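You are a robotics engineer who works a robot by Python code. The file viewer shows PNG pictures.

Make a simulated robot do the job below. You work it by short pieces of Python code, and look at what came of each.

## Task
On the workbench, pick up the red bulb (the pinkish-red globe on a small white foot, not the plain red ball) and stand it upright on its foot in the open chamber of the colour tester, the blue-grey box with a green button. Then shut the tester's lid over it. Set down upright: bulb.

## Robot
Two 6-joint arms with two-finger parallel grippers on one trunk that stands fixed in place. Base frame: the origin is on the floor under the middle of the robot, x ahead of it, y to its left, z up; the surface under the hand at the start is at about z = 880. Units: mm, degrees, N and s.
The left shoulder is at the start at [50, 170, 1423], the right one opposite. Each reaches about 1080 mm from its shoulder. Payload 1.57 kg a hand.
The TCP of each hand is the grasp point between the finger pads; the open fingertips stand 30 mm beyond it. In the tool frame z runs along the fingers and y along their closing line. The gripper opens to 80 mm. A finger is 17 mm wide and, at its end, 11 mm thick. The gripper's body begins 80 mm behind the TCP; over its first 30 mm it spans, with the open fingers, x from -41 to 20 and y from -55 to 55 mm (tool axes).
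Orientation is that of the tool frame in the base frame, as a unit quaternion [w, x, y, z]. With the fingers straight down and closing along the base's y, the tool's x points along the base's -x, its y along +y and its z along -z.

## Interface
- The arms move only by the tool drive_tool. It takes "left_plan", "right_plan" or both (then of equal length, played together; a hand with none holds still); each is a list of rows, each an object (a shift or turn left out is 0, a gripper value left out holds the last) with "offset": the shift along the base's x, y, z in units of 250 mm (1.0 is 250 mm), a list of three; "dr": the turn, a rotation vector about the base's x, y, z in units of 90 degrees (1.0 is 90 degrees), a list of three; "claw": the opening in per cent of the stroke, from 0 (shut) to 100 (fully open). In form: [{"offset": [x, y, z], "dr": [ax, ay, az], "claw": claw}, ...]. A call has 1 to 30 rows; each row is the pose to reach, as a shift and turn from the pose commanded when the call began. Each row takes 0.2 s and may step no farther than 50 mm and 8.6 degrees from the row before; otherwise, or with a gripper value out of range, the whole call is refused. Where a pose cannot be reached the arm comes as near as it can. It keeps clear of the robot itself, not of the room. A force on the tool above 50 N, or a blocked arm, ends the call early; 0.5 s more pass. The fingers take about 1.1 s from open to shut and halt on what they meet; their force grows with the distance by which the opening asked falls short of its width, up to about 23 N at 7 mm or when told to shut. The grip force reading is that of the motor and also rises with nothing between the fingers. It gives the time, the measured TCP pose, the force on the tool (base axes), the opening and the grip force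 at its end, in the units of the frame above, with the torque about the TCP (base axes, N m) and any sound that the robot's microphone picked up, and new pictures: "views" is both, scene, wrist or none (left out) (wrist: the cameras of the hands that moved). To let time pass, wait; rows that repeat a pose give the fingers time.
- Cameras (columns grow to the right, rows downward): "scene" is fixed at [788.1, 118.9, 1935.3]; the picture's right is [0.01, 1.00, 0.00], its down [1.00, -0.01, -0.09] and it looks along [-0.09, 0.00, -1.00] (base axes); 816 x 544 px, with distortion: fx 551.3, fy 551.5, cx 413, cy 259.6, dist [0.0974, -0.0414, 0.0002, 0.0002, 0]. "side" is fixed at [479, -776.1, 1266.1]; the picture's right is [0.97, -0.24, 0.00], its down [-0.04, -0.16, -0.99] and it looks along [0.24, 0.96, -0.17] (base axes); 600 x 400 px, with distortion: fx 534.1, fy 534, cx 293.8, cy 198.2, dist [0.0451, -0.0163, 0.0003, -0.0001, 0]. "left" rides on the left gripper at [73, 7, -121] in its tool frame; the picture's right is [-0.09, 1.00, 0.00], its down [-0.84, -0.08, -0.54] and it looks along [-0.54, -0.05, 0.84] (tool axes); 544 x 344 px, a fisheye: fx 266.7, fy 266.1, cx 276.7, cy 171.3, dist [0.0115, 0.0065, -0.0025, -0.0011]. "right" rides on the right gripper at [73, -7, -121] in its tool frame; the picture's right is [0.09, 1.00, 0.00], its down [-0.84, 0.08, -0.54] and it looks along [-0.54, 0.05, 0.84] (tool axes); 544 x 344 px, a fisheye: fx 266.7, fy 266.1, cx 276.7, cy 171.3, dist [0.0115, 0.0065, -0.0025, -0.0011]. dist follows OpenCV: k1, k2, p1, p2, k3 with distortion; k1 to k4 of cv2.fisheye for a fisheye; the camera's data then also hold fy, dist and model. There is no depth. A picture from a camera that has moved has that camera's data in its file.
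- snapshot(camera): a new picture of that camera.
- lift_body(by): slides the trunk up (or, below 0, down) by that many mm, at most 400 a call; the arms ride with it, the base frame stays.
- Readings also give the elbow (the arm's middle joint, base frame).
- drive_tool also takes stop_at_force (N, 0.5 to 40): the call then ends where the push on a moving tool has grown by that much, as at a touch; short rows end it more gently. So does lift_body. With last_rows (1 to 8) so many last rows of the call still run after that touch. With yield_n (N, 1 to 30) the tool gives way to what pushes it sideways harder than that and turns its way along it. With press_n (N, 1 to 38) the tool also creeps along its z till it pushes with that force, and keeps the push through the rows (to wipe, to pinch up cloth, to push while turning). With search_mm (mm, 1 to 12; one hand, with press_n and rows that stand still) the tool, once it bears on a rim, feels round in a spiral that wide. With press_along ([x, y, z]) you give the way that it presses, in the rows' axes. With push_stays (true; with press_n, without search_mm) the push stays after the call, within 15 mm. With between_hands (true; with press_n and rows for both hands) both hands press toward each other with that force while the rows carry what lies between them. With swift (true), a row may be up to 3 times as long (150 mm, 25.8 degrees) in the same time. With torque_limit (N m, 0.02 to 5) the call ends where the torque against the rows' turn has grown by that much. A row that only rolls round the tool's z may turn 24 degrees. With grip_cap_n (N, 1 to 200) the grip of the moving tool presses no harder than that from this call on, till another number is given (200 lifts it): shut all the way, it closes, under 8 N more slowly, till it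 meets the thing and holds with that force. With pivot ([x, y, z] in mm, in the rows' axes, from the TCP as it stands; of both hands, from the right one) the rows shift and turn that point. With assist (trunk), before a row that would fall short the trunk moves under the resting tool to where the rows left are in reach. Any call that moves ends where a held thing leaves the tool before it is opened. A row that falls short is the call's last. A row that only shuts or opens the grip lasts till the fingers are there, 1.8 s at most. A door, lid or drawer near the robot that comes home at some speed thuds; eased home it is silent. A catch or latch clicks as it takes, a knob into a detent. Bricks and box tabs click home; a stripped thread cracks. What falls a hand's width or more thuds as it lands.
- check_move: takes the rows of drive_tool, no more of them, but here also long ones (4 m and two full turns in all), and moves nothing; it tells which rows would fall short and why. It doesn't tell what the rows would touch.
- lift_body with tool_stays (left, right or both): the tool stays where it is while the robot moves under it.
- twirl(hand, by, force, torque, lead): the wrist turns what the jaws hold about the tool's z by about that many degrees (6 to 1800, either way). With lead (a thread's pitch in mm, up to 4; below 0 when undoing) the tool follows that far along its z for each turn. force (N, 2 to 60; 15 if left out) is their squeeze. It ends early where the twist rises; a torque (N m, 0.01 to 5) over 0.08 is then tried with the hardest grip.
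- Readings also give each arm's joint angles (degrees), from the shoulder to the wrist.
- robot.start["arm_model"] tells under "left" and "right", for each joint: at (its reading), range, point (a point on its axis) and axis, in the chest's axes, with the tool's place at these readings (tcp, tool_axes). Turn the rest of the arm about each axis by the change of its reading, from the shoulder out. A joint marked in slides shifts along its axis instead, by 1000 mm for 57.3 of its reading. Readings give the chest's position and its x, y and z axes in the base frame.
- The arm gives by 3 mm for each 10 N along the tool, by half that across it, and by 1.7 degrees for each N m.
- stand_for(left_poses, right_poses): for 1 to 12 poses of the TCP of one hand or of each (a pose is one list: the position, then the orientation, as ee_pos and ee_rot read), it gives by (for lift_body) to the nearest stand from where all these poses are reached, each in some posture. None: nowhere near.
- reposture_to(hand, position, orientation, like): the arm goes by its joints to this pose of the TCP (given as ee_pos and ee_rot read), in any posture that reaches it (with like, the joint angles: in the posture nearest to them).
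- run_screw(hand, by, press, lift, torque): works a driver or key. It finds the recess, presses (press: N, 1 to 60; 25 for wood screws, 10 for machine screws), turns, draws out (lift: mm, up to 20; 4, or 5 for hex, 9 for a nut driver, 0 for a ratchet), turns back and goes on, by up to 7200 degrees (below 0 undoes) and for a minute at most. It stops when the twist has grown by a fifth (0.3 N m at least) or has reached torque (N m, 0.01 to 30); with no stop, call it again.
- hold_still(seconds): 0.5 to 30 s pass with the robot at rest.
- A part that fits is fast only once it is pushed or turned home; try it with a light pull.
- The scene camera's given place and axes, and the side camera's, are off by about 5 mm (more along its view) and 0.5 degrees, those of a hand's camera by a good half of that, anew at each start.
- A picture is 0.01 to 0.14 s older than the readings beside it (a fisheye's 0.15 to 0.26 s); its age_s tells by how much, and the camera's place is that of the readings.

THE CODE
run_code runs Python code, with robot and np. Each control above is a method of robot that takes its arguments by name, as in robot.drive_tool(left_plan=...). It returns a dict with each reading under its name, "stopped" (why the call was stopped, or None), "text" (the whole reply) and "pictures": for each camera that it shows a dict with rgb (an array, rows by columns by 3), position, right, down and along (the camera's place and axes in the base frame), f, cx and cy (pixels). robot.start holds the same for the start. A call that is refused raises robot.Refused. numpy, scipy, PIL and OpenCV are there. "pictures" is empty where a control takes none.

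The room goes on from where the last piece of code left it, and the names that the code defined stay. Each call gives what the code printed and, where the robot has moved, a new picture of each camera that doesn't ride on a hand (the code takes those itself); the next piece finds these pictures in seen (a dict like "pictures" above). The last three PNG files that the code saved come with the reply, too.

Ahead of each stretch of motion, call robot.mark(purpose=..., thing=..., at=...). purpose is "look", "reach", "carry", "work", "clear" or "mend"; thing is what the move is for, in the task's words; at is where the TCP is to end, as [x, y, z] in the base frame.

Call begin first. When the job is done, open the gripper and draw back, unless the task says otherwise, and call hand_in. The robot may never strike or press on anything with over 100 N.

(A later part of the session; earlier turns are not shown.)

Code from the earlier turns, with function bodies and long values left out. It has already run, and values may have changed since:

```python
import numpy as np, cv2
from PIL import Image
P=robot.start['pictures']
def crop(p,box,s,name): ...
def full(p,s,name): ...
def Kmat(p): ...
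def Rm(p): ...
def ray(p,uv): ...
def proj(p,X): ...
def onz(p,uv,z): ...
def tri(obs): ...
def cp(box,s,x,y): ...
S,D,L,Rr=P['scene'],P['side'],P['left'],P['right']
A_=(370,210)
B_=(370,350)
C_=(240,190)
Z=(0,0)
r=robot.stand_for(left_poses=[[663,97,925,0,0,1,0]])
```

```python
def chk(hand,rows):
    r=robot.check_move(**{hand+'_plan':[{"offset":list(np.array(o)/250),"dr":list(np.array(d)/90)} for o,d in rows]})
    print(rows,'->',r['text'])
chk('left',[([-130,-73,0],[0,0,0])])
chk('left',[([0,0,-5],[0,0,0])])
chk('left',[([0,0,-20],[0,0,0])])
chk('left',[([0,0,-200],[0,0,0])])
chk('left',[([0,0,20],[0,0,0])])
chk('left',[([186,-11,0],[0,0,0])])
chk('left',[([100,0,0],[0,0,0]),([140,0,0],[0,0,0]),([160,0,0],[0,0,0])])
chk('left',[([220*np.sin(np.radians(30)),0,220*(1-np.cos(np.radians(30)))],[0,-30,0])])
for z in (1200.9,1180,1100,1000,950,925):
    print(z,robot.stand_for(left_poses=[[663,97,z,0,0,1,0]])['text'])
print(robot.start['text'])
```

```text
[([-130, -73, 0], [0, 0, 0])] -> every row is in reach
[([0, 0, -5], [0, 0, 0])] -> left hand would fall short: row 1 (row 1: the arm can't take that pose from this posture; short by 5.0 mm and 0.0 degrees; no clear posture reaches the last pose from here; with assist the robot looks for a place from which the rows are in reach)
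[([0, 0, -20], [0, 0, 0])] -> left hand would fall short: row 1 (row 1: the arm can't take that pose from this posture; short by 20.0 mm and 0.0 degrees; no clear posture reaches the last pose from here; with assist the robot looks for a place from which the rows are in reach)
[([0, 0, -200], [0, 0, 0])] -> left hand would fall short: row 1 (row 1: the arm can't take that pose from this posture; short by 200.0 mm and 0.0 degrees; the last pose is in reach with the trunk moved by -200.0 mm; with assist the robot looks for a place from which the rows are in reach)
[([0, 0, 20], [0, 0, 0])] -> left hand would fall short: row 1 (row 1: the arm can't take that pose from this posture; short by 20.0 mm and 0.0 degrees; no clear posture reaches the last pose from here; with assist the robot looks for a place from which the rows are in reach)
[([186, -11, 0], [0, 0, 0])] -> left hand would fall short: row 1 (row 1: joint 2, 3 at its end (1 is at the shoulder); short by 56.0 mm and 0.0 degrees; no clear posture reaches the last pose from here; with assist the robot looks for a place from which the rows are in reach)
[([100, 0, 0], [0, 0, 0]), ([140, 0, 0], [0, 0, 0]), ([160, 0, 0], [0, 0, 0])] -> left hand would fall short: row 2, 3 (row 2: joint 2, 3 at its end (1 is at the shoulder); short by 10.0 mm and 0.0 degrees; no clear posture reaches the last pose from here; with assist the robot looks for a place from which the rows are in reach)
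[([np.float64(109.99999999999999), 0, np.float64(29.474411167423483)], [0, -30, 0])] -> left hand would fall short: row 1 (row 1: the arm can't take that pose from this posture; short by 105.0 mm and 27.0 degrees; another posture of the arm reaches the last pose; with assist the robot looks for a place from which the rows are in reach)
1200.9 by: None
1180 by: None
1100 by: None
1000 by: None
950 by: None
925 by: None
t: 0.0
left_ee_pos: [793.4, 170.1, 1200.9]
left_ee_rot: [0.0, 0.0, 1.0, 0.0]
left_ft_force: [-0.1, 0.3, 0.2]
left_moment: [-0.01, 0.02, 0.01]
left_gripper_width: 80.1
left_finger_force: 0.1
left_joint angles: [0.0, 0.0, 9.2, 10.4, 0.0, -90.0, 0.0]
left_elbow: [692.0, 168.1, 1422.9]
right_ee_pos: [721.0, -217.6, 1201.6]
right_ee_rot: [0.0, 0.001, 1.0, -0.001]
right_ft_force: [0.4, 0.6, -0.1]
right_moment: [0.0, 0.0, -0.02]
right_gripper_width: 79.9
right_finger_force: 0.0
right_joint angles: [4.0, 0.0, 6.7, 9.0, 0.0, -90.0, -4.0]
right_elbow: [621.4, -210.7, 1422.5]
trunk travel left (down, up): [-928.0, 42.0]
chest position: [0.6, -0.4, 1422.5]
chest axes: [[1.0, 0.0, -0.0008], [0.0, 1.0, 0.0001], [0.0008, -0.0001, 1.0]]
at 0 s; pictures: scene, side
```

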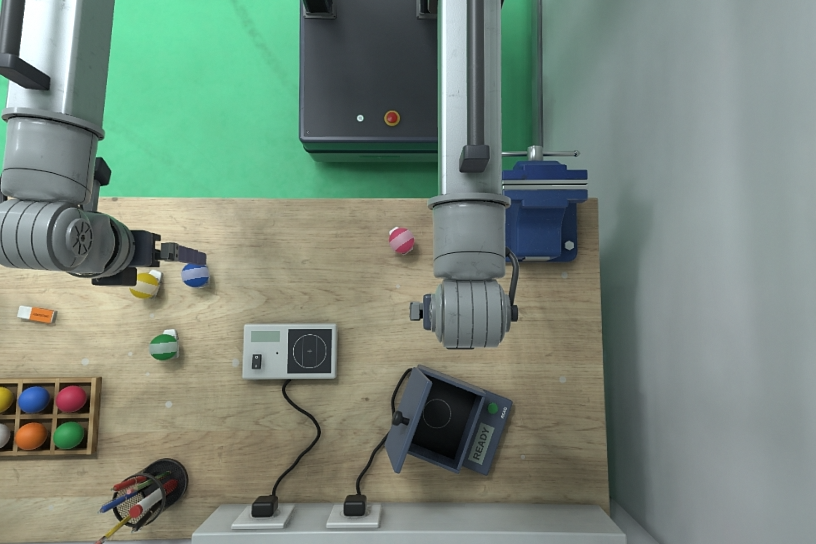

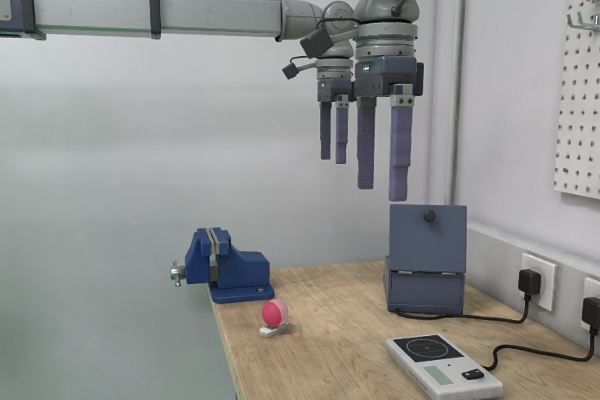

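```python
from scipy.spatial.transform import Rotation as Ro
R0=np.diag([-1.,1,-1]); LT=220.
SH={'left':np.array([50.,170]),'right':np.array([50.,-170])}
ez=np.array([0,0,1.])
def q2R(q): return Ro.from_quat([q[1],q[2],q[3],q[0]]).as_matrix()
def Rz(a): return Ro.from_euler('z',a,degrees=True).as_matrix()
def Rht(head,tilt): return Rz(head)@Ro.from_euler('y',-tilt,degrees=True).as_matrix()@R0
def ik(h,W,R):
    d=W[:2]-SH[h]; yaw=np.degrees(np.arctan2(d[1],d[0]))
    e=Ro.from_matrix(Rz(-yaw)@R@R0.T).as_euler('XYZ',degrees=True)
    return np.array([yaw,np.linalg.norm(d),*e])
def fk(h,q):
    W=SH[h]+q[1]*np.array([np.cos(np.radians(q[0])),np.sin(np.radians(q[0]))])
    return W,Rz(q[0])@Ro.from_euler('XYZ',q[2:],degrees=True).as_matrix()@R0
last=robot.start
def meas(h): return np.array(last[h+'_ee_pos']),q2R(last[h+'_ee_rot'])
CMD={h:((meas(h)[0]-LT*meas(h)[1][:,2])[:2],R0.copy()) for h in SH}
def rows_of(h,path,claw=None):
    W0,Ra=CMD[h]; p0=np.r_[W0,0]+LT*Ra[:,2]; rows=[]; pp,Rp=p0,Ra; ms=ma=0
    for i,(W,R) in enumerate(path):
        p=np.r_[W[:2],0]+LT*R[:,2]
        row={'offset':[float(x) for x in (p-p0)/250],'dr':[float(x) for x in Ro.from_matrix(R@Ra.T).as_rotvec(degrees=True)/90]}
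        if claw is not None:
            c=claw[i] if hasattr(claw,'__len__') else claw
            if c is not None: row['claw']=float(c)
        rows.append(row); ms=max(ms,np.linalg.norm(p-pp)); ma=max(ma,np.degrees(Ro.from_matrix(R@Rp.T).magnitude())); pp,Rp=p,R
    print(h,len(rows),'rows; max step',round(ms,1),round(ma,1))
    return rows
def ease(n,k=0.3):
    t=(np.arange(n)+0.5)/n; v=np.minimum(1,np.minimum(t,1-t)/k); return np.cumsum(v)/v.sum()
def jpath(h,W,R,n):
    qa=ik(h,*CMD[h]); qb=ik(h,W,R); print(h,qa.round(1),qb.round(1))
    return [fk(h,qa+(qb-qa)*s) for s in ease(n)]
# foot heading
for uv in [(228,272),(335,203),(392,545),(520,465)]: print(onz(S,cp(A_,12,*uv),888).round(1))
print('vise top',tri([(S,cp(Z,2,1173,368)),(D,(209,228))]))
Bc=np.array([663,97,912.]); TILT=35; 
Rg=Rht(34,TILT); Wg=Bc-230*Rg[:,2]; print('Wg',Wg)
ang=np.radians(-20); u=np.array([np.cos(ang),np.sin(ang),0]); v=np.cross(ez,u)
def lidpose(K,th,H,a,Lk=240):
    t=np.radians(th); e=np.cos(t)*v+np.sin(t)*ez; n=-np.sin(t)*v+np.cos(t)*ez; a=np.radians(a)
    y=-np.cos(a)*u+np.sin(a)*e; m=-np.sin(a)*u-np.cos(a)*e
    wz=(H-K[2])/Lk; A=np.hypot(n[2],m[2]); b=np.arctan2(m[2],n[2])+np.arccos(wz/A)
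    w=np.cos(b)*n+np.sin(b)*m; z=-w
    return K+Lk*w,np.stack([np.cross(y,z),y,z],1),np.degrees(b)
K0=np.array([954,91.5,1070.])
Wk,Rk,b=lidpose(K0,80,1120,20); print(Wk,b,Rk.round(2))
Wwait=Wk-60*v
pl=jpath('left',Wg,Rg,20); pr=jpath('right',Wwait,Rk,20)
rl=rows_of('left',pl); rr=rows_of('right',pr,55)
print(robot.check_move(left_plan=rl,right_plan=rr)['text'])
```

```text
[643.4  73.4 888. ]
[632.4  90.5 888. ]
[687.4  99.2 888. ]
[674.8 119.7 888. ]
vise top (array([579. , 417.2, 996.2]), [0.9, 0.9])
Wg [ 553.63122421   23.22982925 1100.40497019]
[ 876.62451457 -130.11460749 1120.        ] -2.155595754805018 [[-0.39 -0.86  0.32]
 [-0.07  0.38  0.92]
 [-0.92  0.34 -0.21]]
left [  0.  743.4  -0.    0.   -0. ] [-16.2 524.6  28.3 -21.5  55.7]
right [ -4.  672.7  -0.    0.    4. ] [ -1.2 806.3  77.4 -17.7  66. ]
left 20 rows; max step 11.5 3.7
right 20 rows; max step 27.5 7.0
every row is in reach
at 0 s; pictures: scene, side
```

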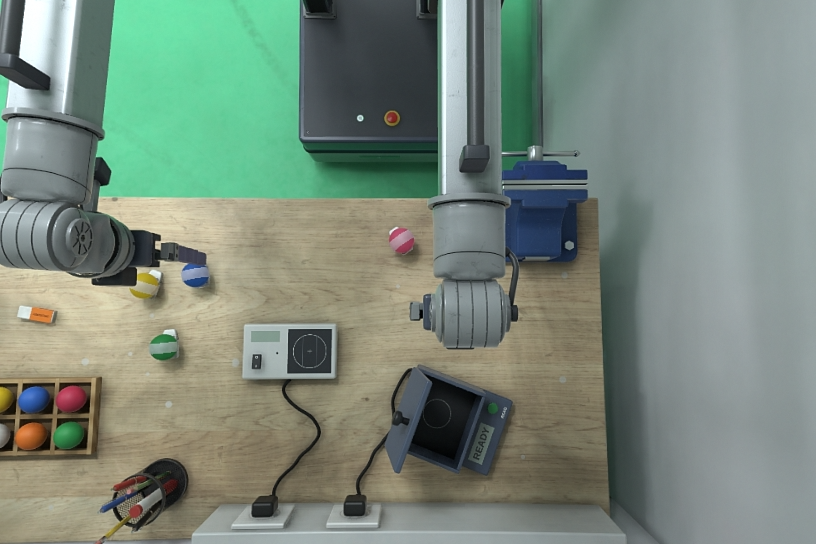

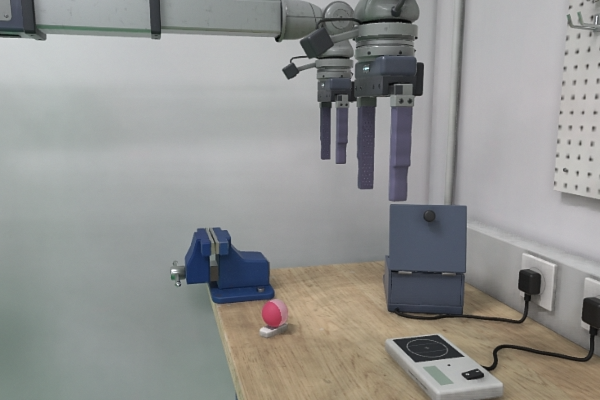

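```python
HIST=[]
def show(r):
    global last
    last=r; HIST.append(r); print(r['text'])
def drive(left=None,right=None,lc=None,rc=None,**kw):
    a={}
    if left is not None: a['left_plan']=rows_of('left',left,lc)
    if right is not None: a['right_plan']=rows_of('right',right,rc)
    r=robot.drive_tool(**a,**kw)
    if left is not None: CMD['left']=(np.array(left[-1][0][:2]),left[-1][1])
    if right is not None: CMD['right']=(np.array(right[-1][0][:2]),right[-1][1])
    show(r); print('stopped:',r['stopped']); return r
def snap(c): return robot.snapshot(camera=c)['pictures'][c]
pl=jpath('left',Wg,Rg,18); pr=jpath('right',Wwait,Rk,18)
robot.mark(purpose='reach',thing='red bulb',at=[float(x) for x in (Bc-10*Rg[:,2]).round(1)])
r=drive(pl,pr,rc=55)
P1={c:snap(c) for c in ('left','right','scene','side')}
full(P1['left'],3,'a.png'); full(P1['right'],3,'b.png')
```

```text
left [  0.  743.4  -0.    0.   -0. ] [-16.2 524.6  28.3 -21.5  55.7]
right [ -4.  672.7  -0.    0.    4. ] [ -1.2 806.3  77.4 -17.7  66. ]
left 18 rows; max step 12.8 4.1
right 18 rows; max step 30.5 7.8
t: 4.8
left_ee_pos: [658.0, 93.9, 1242.2]
left_ee_rot: [0.288, -0.278, 0.912, 0.089]
left_ft_force: [0.1, -0.1, 0.6]
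left_moment: [0.01, -0.03, -0.02]
left_gripper_width: 80.1
left_finger_force: 0.1
left_joint angles: [-16.3, 0.0, 3.0, 4.1, -28.4, -68.5, 55.7]
left_elbow: [457.5, 50.6, 1424.5]
right_ee_pos: [926.7, 17.9, 1376.3]
right_ee_rot: [0.44, -0.332, 0.703, 0.449]
right_ft_force: [-0.3, 0.5, -0.7]
right_moment: [-0.02, 0.01, 0.01]
right_gripper_width: 44.1
right_finger_force: 0.0
right_joint angles: [1.1, 0.0, 10.6, 12.7, 77.4, -72.4, -65.9]
right_elbow: [757.0, -184.1, 1425.2]
left joints allow a turn about the tool's z of: [220.0, -110.0]
right joints allow a turn about the tool's z of: [230.0, -100.0]
trunk travel left (down, up): [-928.0, 42.0]
chest position: [0.4, -0.5, 1422.6]
chest axes: [[1.0, 0.0, -0.0007], [0.0, 1.0, 0.0002], [0.0007, -0.0002, 1.0]]
stopped: None
at 5 s; pictures: scene, side, a.png, b.png
```

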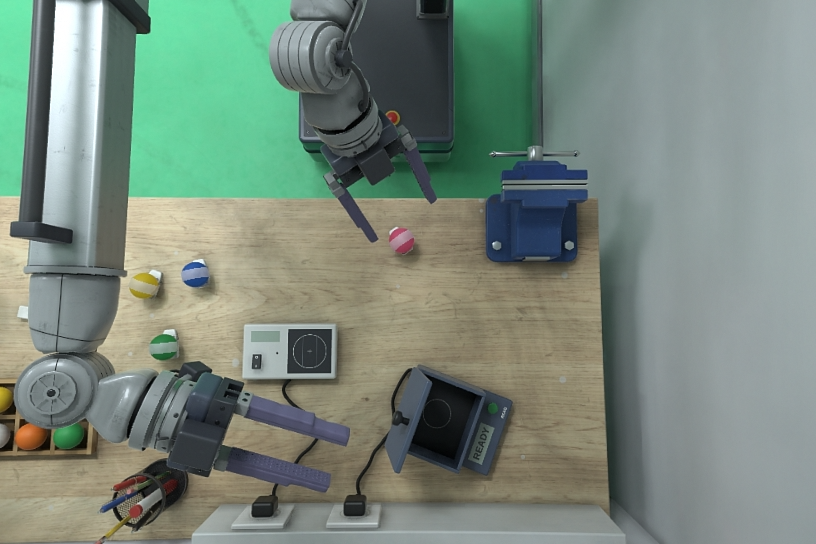

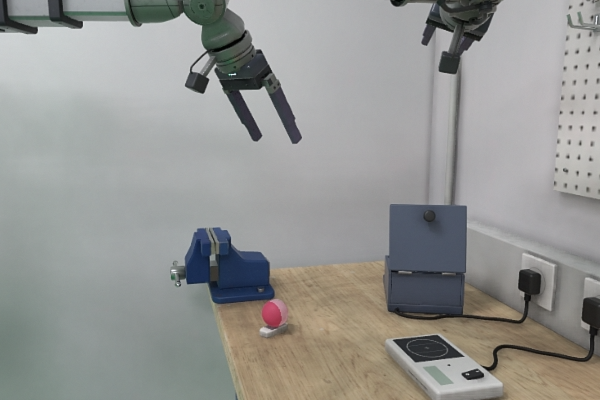

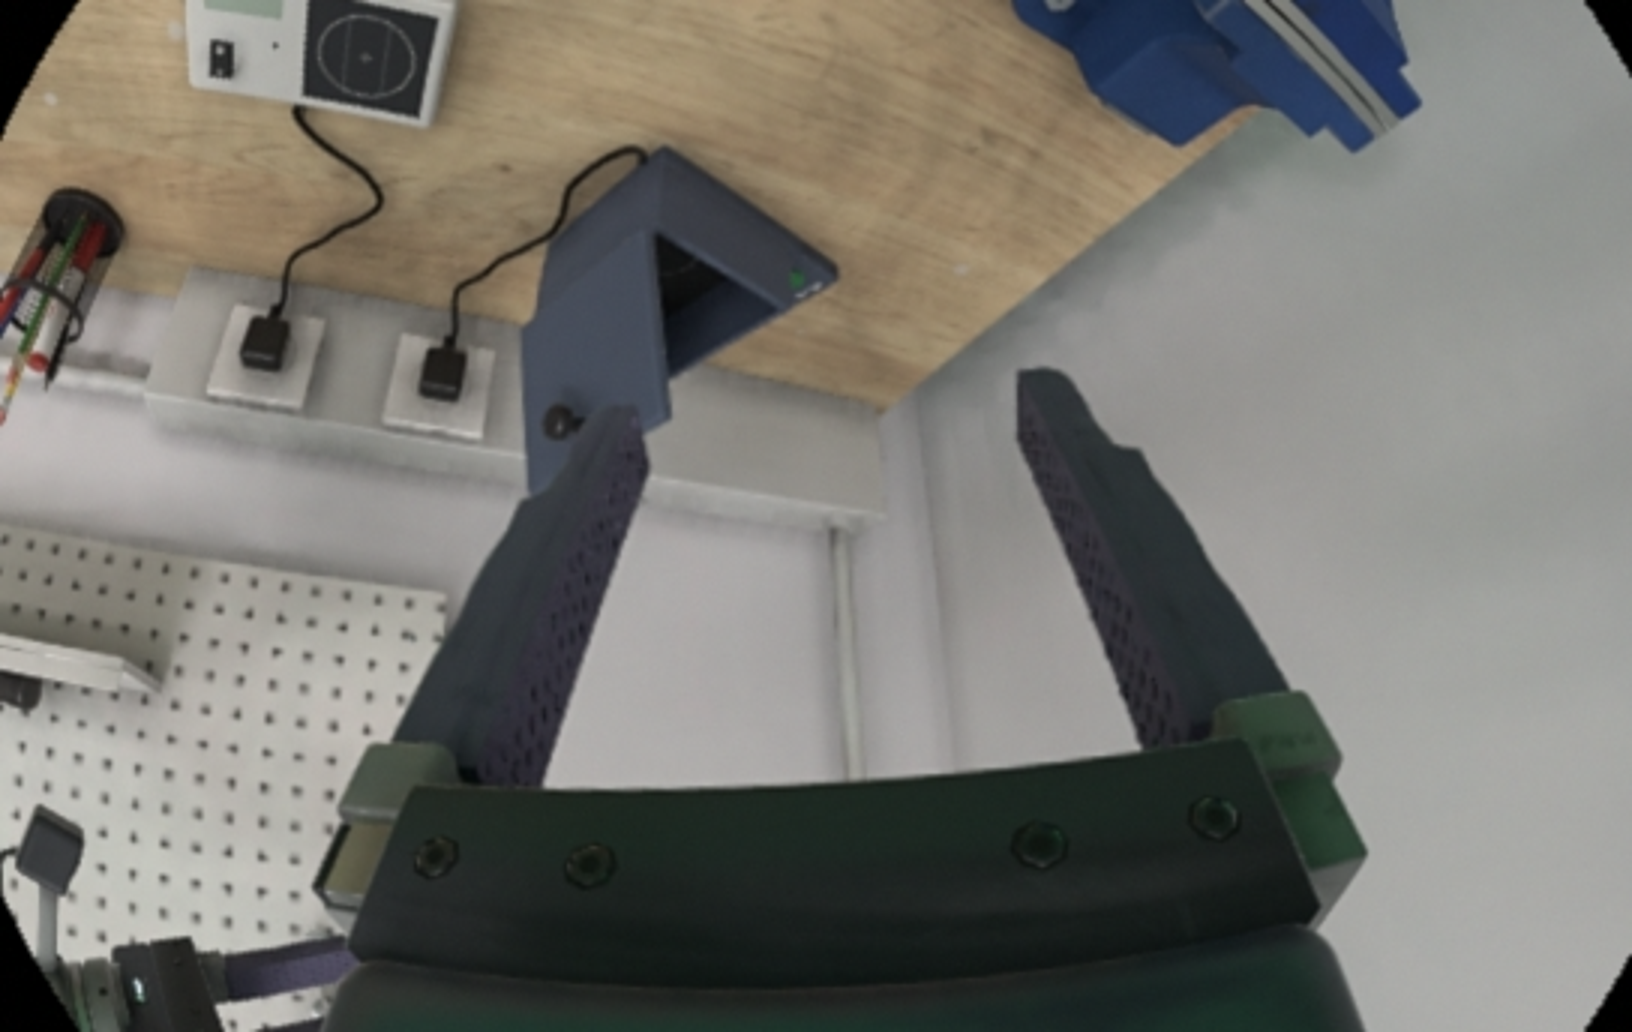

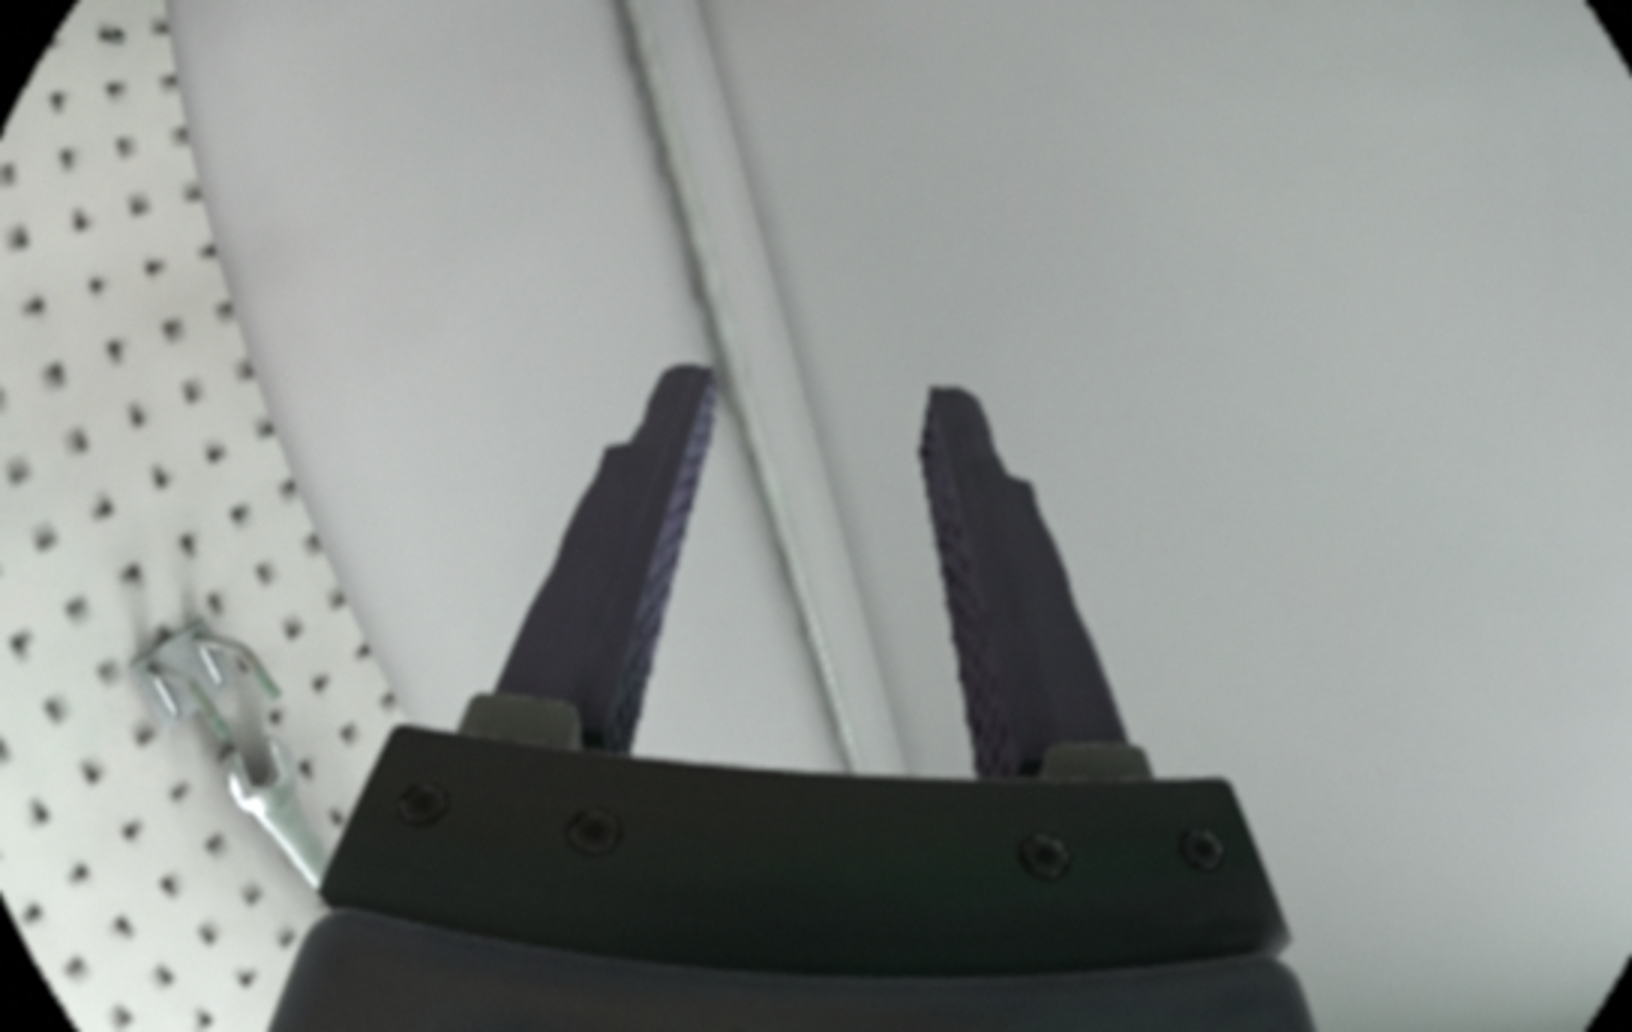

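```python
r=robot.lift_body(by=-262); show(r)
P2={c:snap(c) for c in ('left','right','scene','side')}
full(P2['left'],3,'a.png'); full(P2['right'],3,'b.png'); crop(P2['side'],(190,210,340,350),8,'c.png')
```

```text
t: 8.3
left_ee_pos: [659.3, 93.9, 978.3]
left_ee_rot: [0.288, -0.278, 0.912, 0.089]
left_ft_force: [-0.4, -0.1, -1.3]
left_moment: [0.02, -0.01, -0.01]
left_gripper_width: 80.1
left_finger_force: 0.0
left_joint angles: [-16.4, 0.0, 3.0, 4.1, -28.5, -68.5, 55.8]
left_elbow: [457.2, 51.6, 1158.3]
right_ee_pos: [927.5, 16.7, 1113.3]
right_ee_rot: [0.442, -0.332, 0.701, 0.45]
right_ft_force: [0.3, 0.1, -0.6]
right_moment: [0.0, 0.0, 0.02]
right_gripper_width: 44.1
right_finger_force: 0.1
right_joint angles: [1.1, 0.0, 10.6, 12.7, 77.6, -72.3, -66.1]
right_elbow: [755.0, -183.5, 1159.5]
trunk travel left (down, up): [-666.0, 304.0]
chest position: [0.7, -0.9, 1159.5]
chest axes: [[1.0, 0.0, -0.0007], [0.0, 1.0, 0.0002], [0.0007, -0.0002, 1.0]]
at 8 s; pictures: scene, side, a.png, b.png, c.png
```

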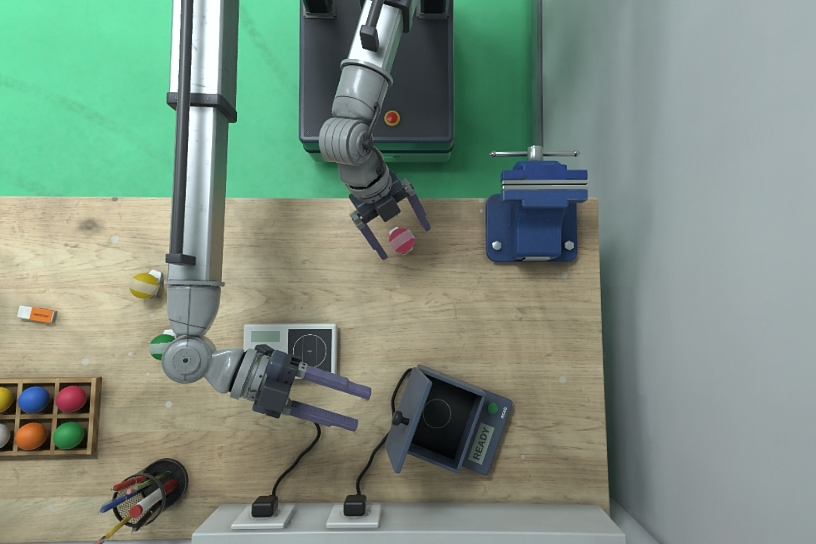

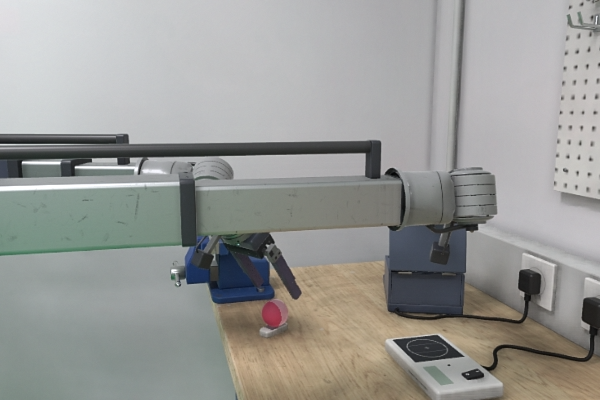

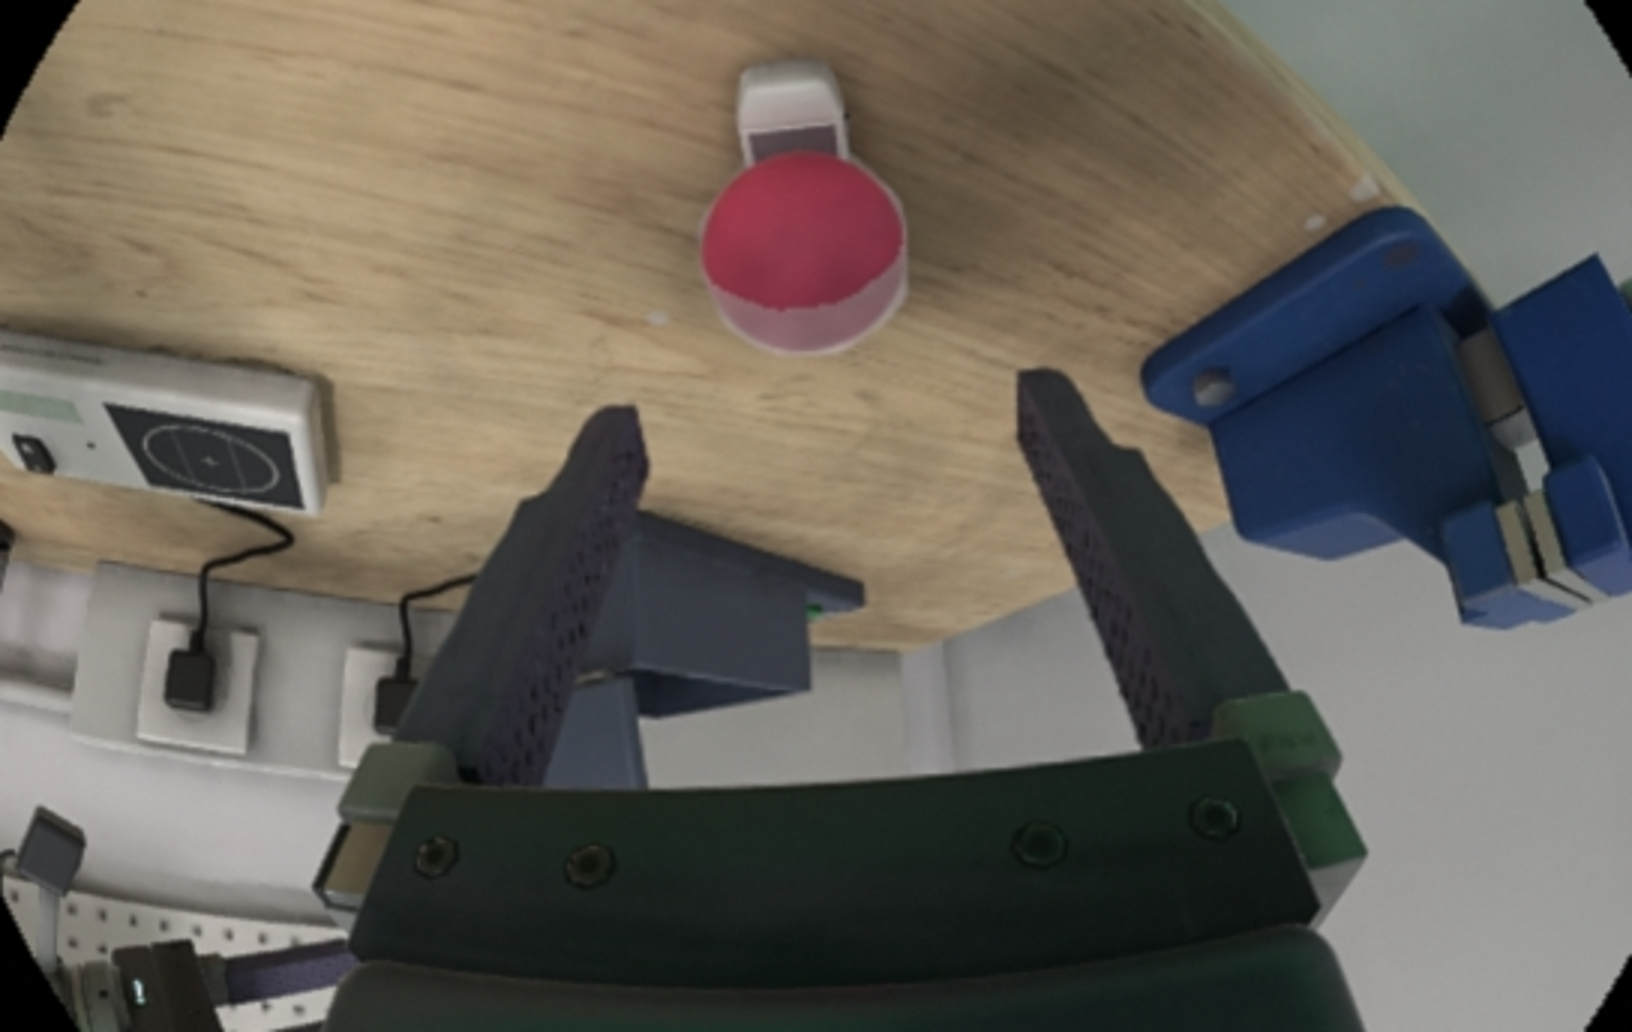

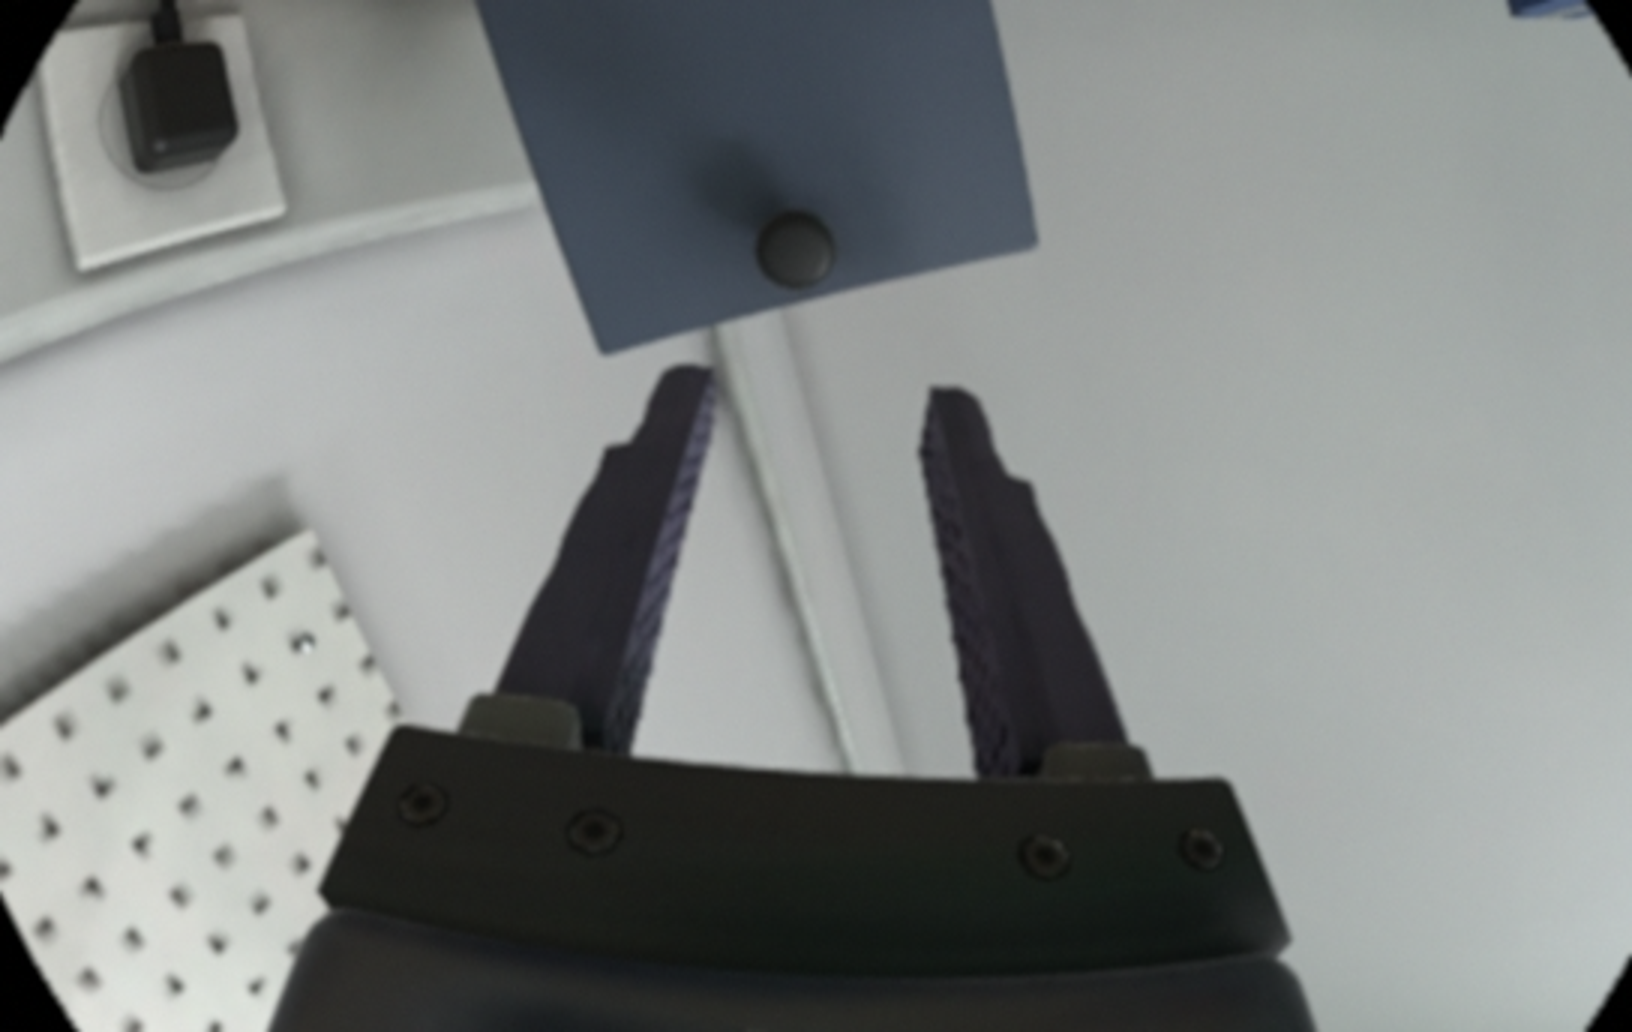

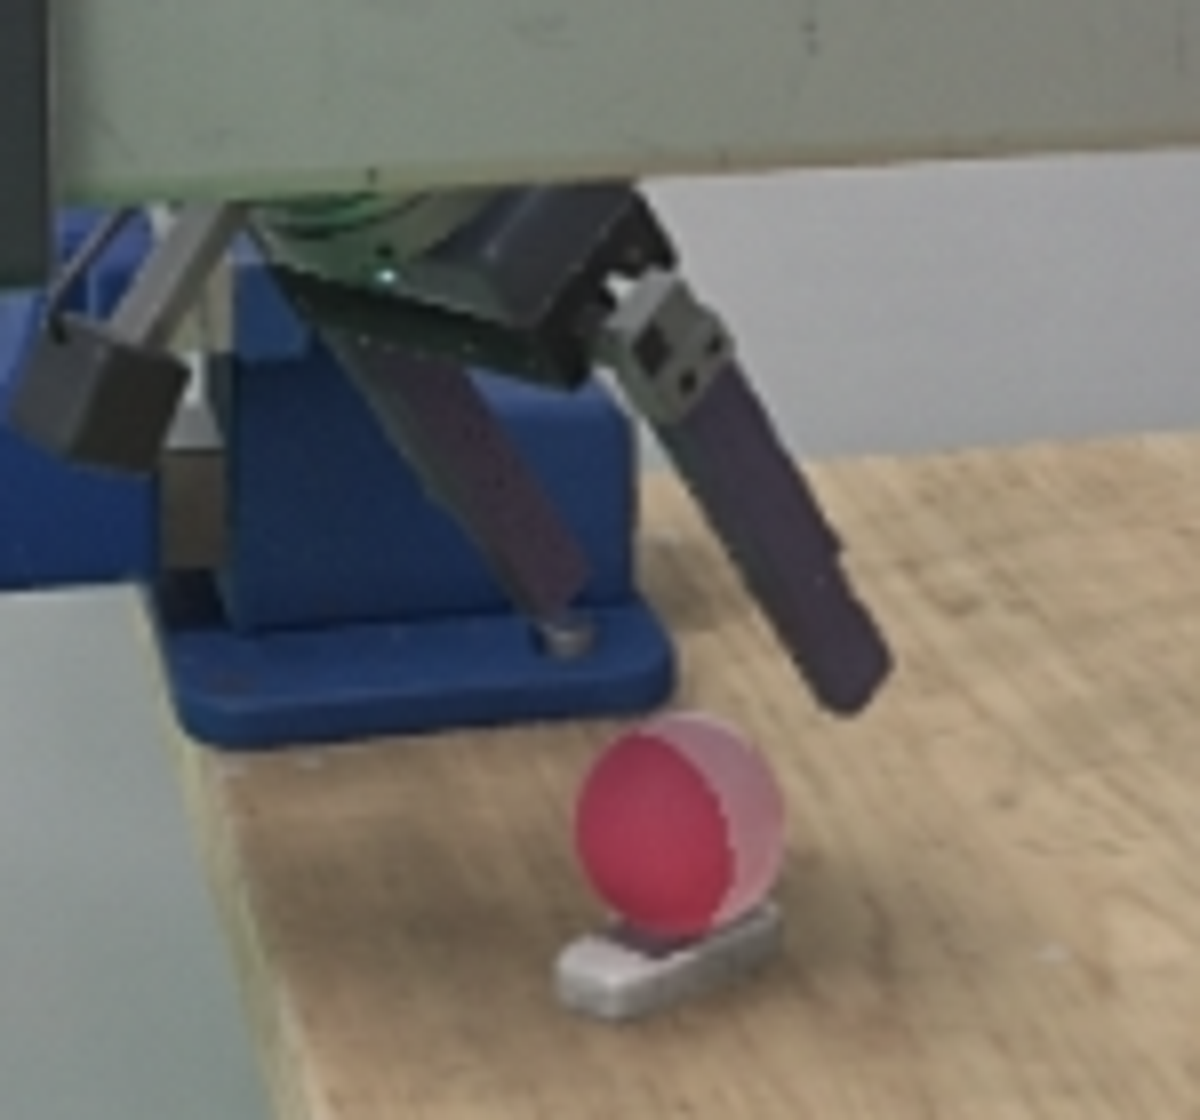

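```python
from scipy.optimize import least_squares
V={'S':(S,'scene'),'D':(D,'side'),'L0':(L,'left'),'R0':(Rr,'right'),'L1':(P1['left'],'left'),'L2':(P2['left'],'left'),'R2':(P2['right'],'right')}
z3=lambda x,y:cp(Z,3,x,y); z2=lambda x,y:cp(Z,2,x,y); l7=lambda x,y:cp((215,110),7,x,y); d8=lambda x,y:cp((375,195),8,x,y); s6=lambda x,y:cp(B_,6,x,y)
OBS={
'bulb':{'S':cp(A_,12,381,367),'D':cp((250,290),16,398,372),'R0':z3(1371,196),'L2':z3(804,253)},
'knob':{'S':s6(165,408),'D':d8(436,167),'L0':l7(102,792),'R0':z3(1318,760),'L1':z3(559,422),'R2':z3(796,249)},
'ring':{'S':s6(402,381),'L0':l7(451,393)},
'button':{'S':s6(737,350),'L0':l7(828,338),'L1':z3(797,277)},
'scale':{'S':z2(619,702),'L0':z3(443,378),'D':cp(C_,5,935,789),'L1':z3(366,57),'L2':z3(210,460)},
'spA':{'S':z2(795.5,572.5),'L0':z3(669,131),'L2':z3(657,318),'D':cp((190,210),8,1050,952),'R0':z3(1294,302)},
'spB':{'S':z2(1125,759),'L0':z3(1192,375),'L1':z3(962,269),'R0':z3(1485,551)},
'spC':{'S':z2(1129,551),'L0':z3(1228,69)},
'spD':{'S':z2(337,808),'L0':z3(233,519),'R0':z3(626,527),'L1':z3(51,99)},
'spE':{'S':z2(470,724),'R0':z3(804,446),'L1':z3(175,31)},
'led':{'S':z2(554,706),'L0':z3(367,396),'R0':z3(941,450),'L1':z3(275,45),'L2':z3(91,445)},
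'lidN':{'S':s6(347,190),'D':d8(121,74),'L0':l7(292,592),'R2':z3(1038,246)},
'lidF':{'S':s6(150,738),'D':d8(735,88),'R2':z3(604,355)},
'rimFN':{'S':s6(692,275),'D':d8(84,484),'L0':l7(792,340),'L2':z3(810,689)},
'rimFF':{'S':s6(532,741),'L0':l7(606,770),'L2':z3(658,717)},
'baseBN':{'S':s6(290,88),'D':d8(104,932),'L0':l7(292,87),'L1':z3(664,146),'R0':z3(1279,506)},
}
def tp(r,h,X): return np.array(r[h+'_ee_pos'])+q2R(r[h+'_ee_rot'])@np.array(X,float)
r2=last; r0=robot.start; r1=HIST[0]
KN=[('L2',tp(r2,'left',(8.5,40,30)),z3(1018,371)),('L2',tp(r2,'left',(-8.5,40,30)),z3(1018,438)),('L2',tp(r2,'left',(8.5,-40,30)),z3(636,405)),('L2',tp(r2,'left',(-8.5,-40,30)),z3(649,467)),
('R2',tp(r2,'right',(8.5,22,30)),z3(931,388)),('R2',tp(r2,'right',(-8.5,22,30)),z3(920,452)),('R2',tp(r2,'right',(8.5,-22,30)),z3(712,368))]
for vn,X,uv in KN: print(vn,(proj(V[vn][0],X)[0]-uv).round(1))
def over(p,box,s,pts,name=None,lines=None):
    im=Image.fromarray(np.asarray(p['rgb']).astype('uint8')).crop(box); im=np.array(im.resize((im.width*s,im.height*s),Image.BICUBIC))
    f=lambda X:((proj(p,X)-np.array(box[:2])+0.5)*s-0.5)
    if len(pts):
        for q in f(pts): cv2.circle(im,tuple(int(round(x)) for x in q),2,(255,255,0),-1)
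    for ln in (lines or []):
        ln=np.array(ln); 
        d=np.concatenate([np.linspace(ln[i],ln[i+1],8) for i in range(len(ln)-1)])
        cv2.polylines(im,[f(d).round().astype('int32')],False,(255,255,0),1)
    if name: Image.fromarray(im).save(name)
    return im
def tips(r,h):
    w=r[h+'_gripper_width']/2
    return [tp(r,h,(x,s*(w+t),30)) for x in (-8.5,8.5) for s in (-1,1) for t in (0,11)]
over(P2['scene'],(365,205,445,275),12,tips(r2,'left'),'a.png')
over(P2['scene'],(330,370,420,445),12,tips(r2,'right'),'b.png')
over(D,(300,130,430,215),10,tips(r0,'left')+tips(r0,'right'),'c.png')
```

```text
L2 [ 3.2 -0.8]
L2 [2.6 0.7]
L2 [ 4.5 -1.6]
L2 [5.3 0.7]
R2 [3.1 2.7]
R2 [2.6 5.3]
R2 [4.4 3.3]
at 8 s; pictures: a.png, b.png, c.png
```

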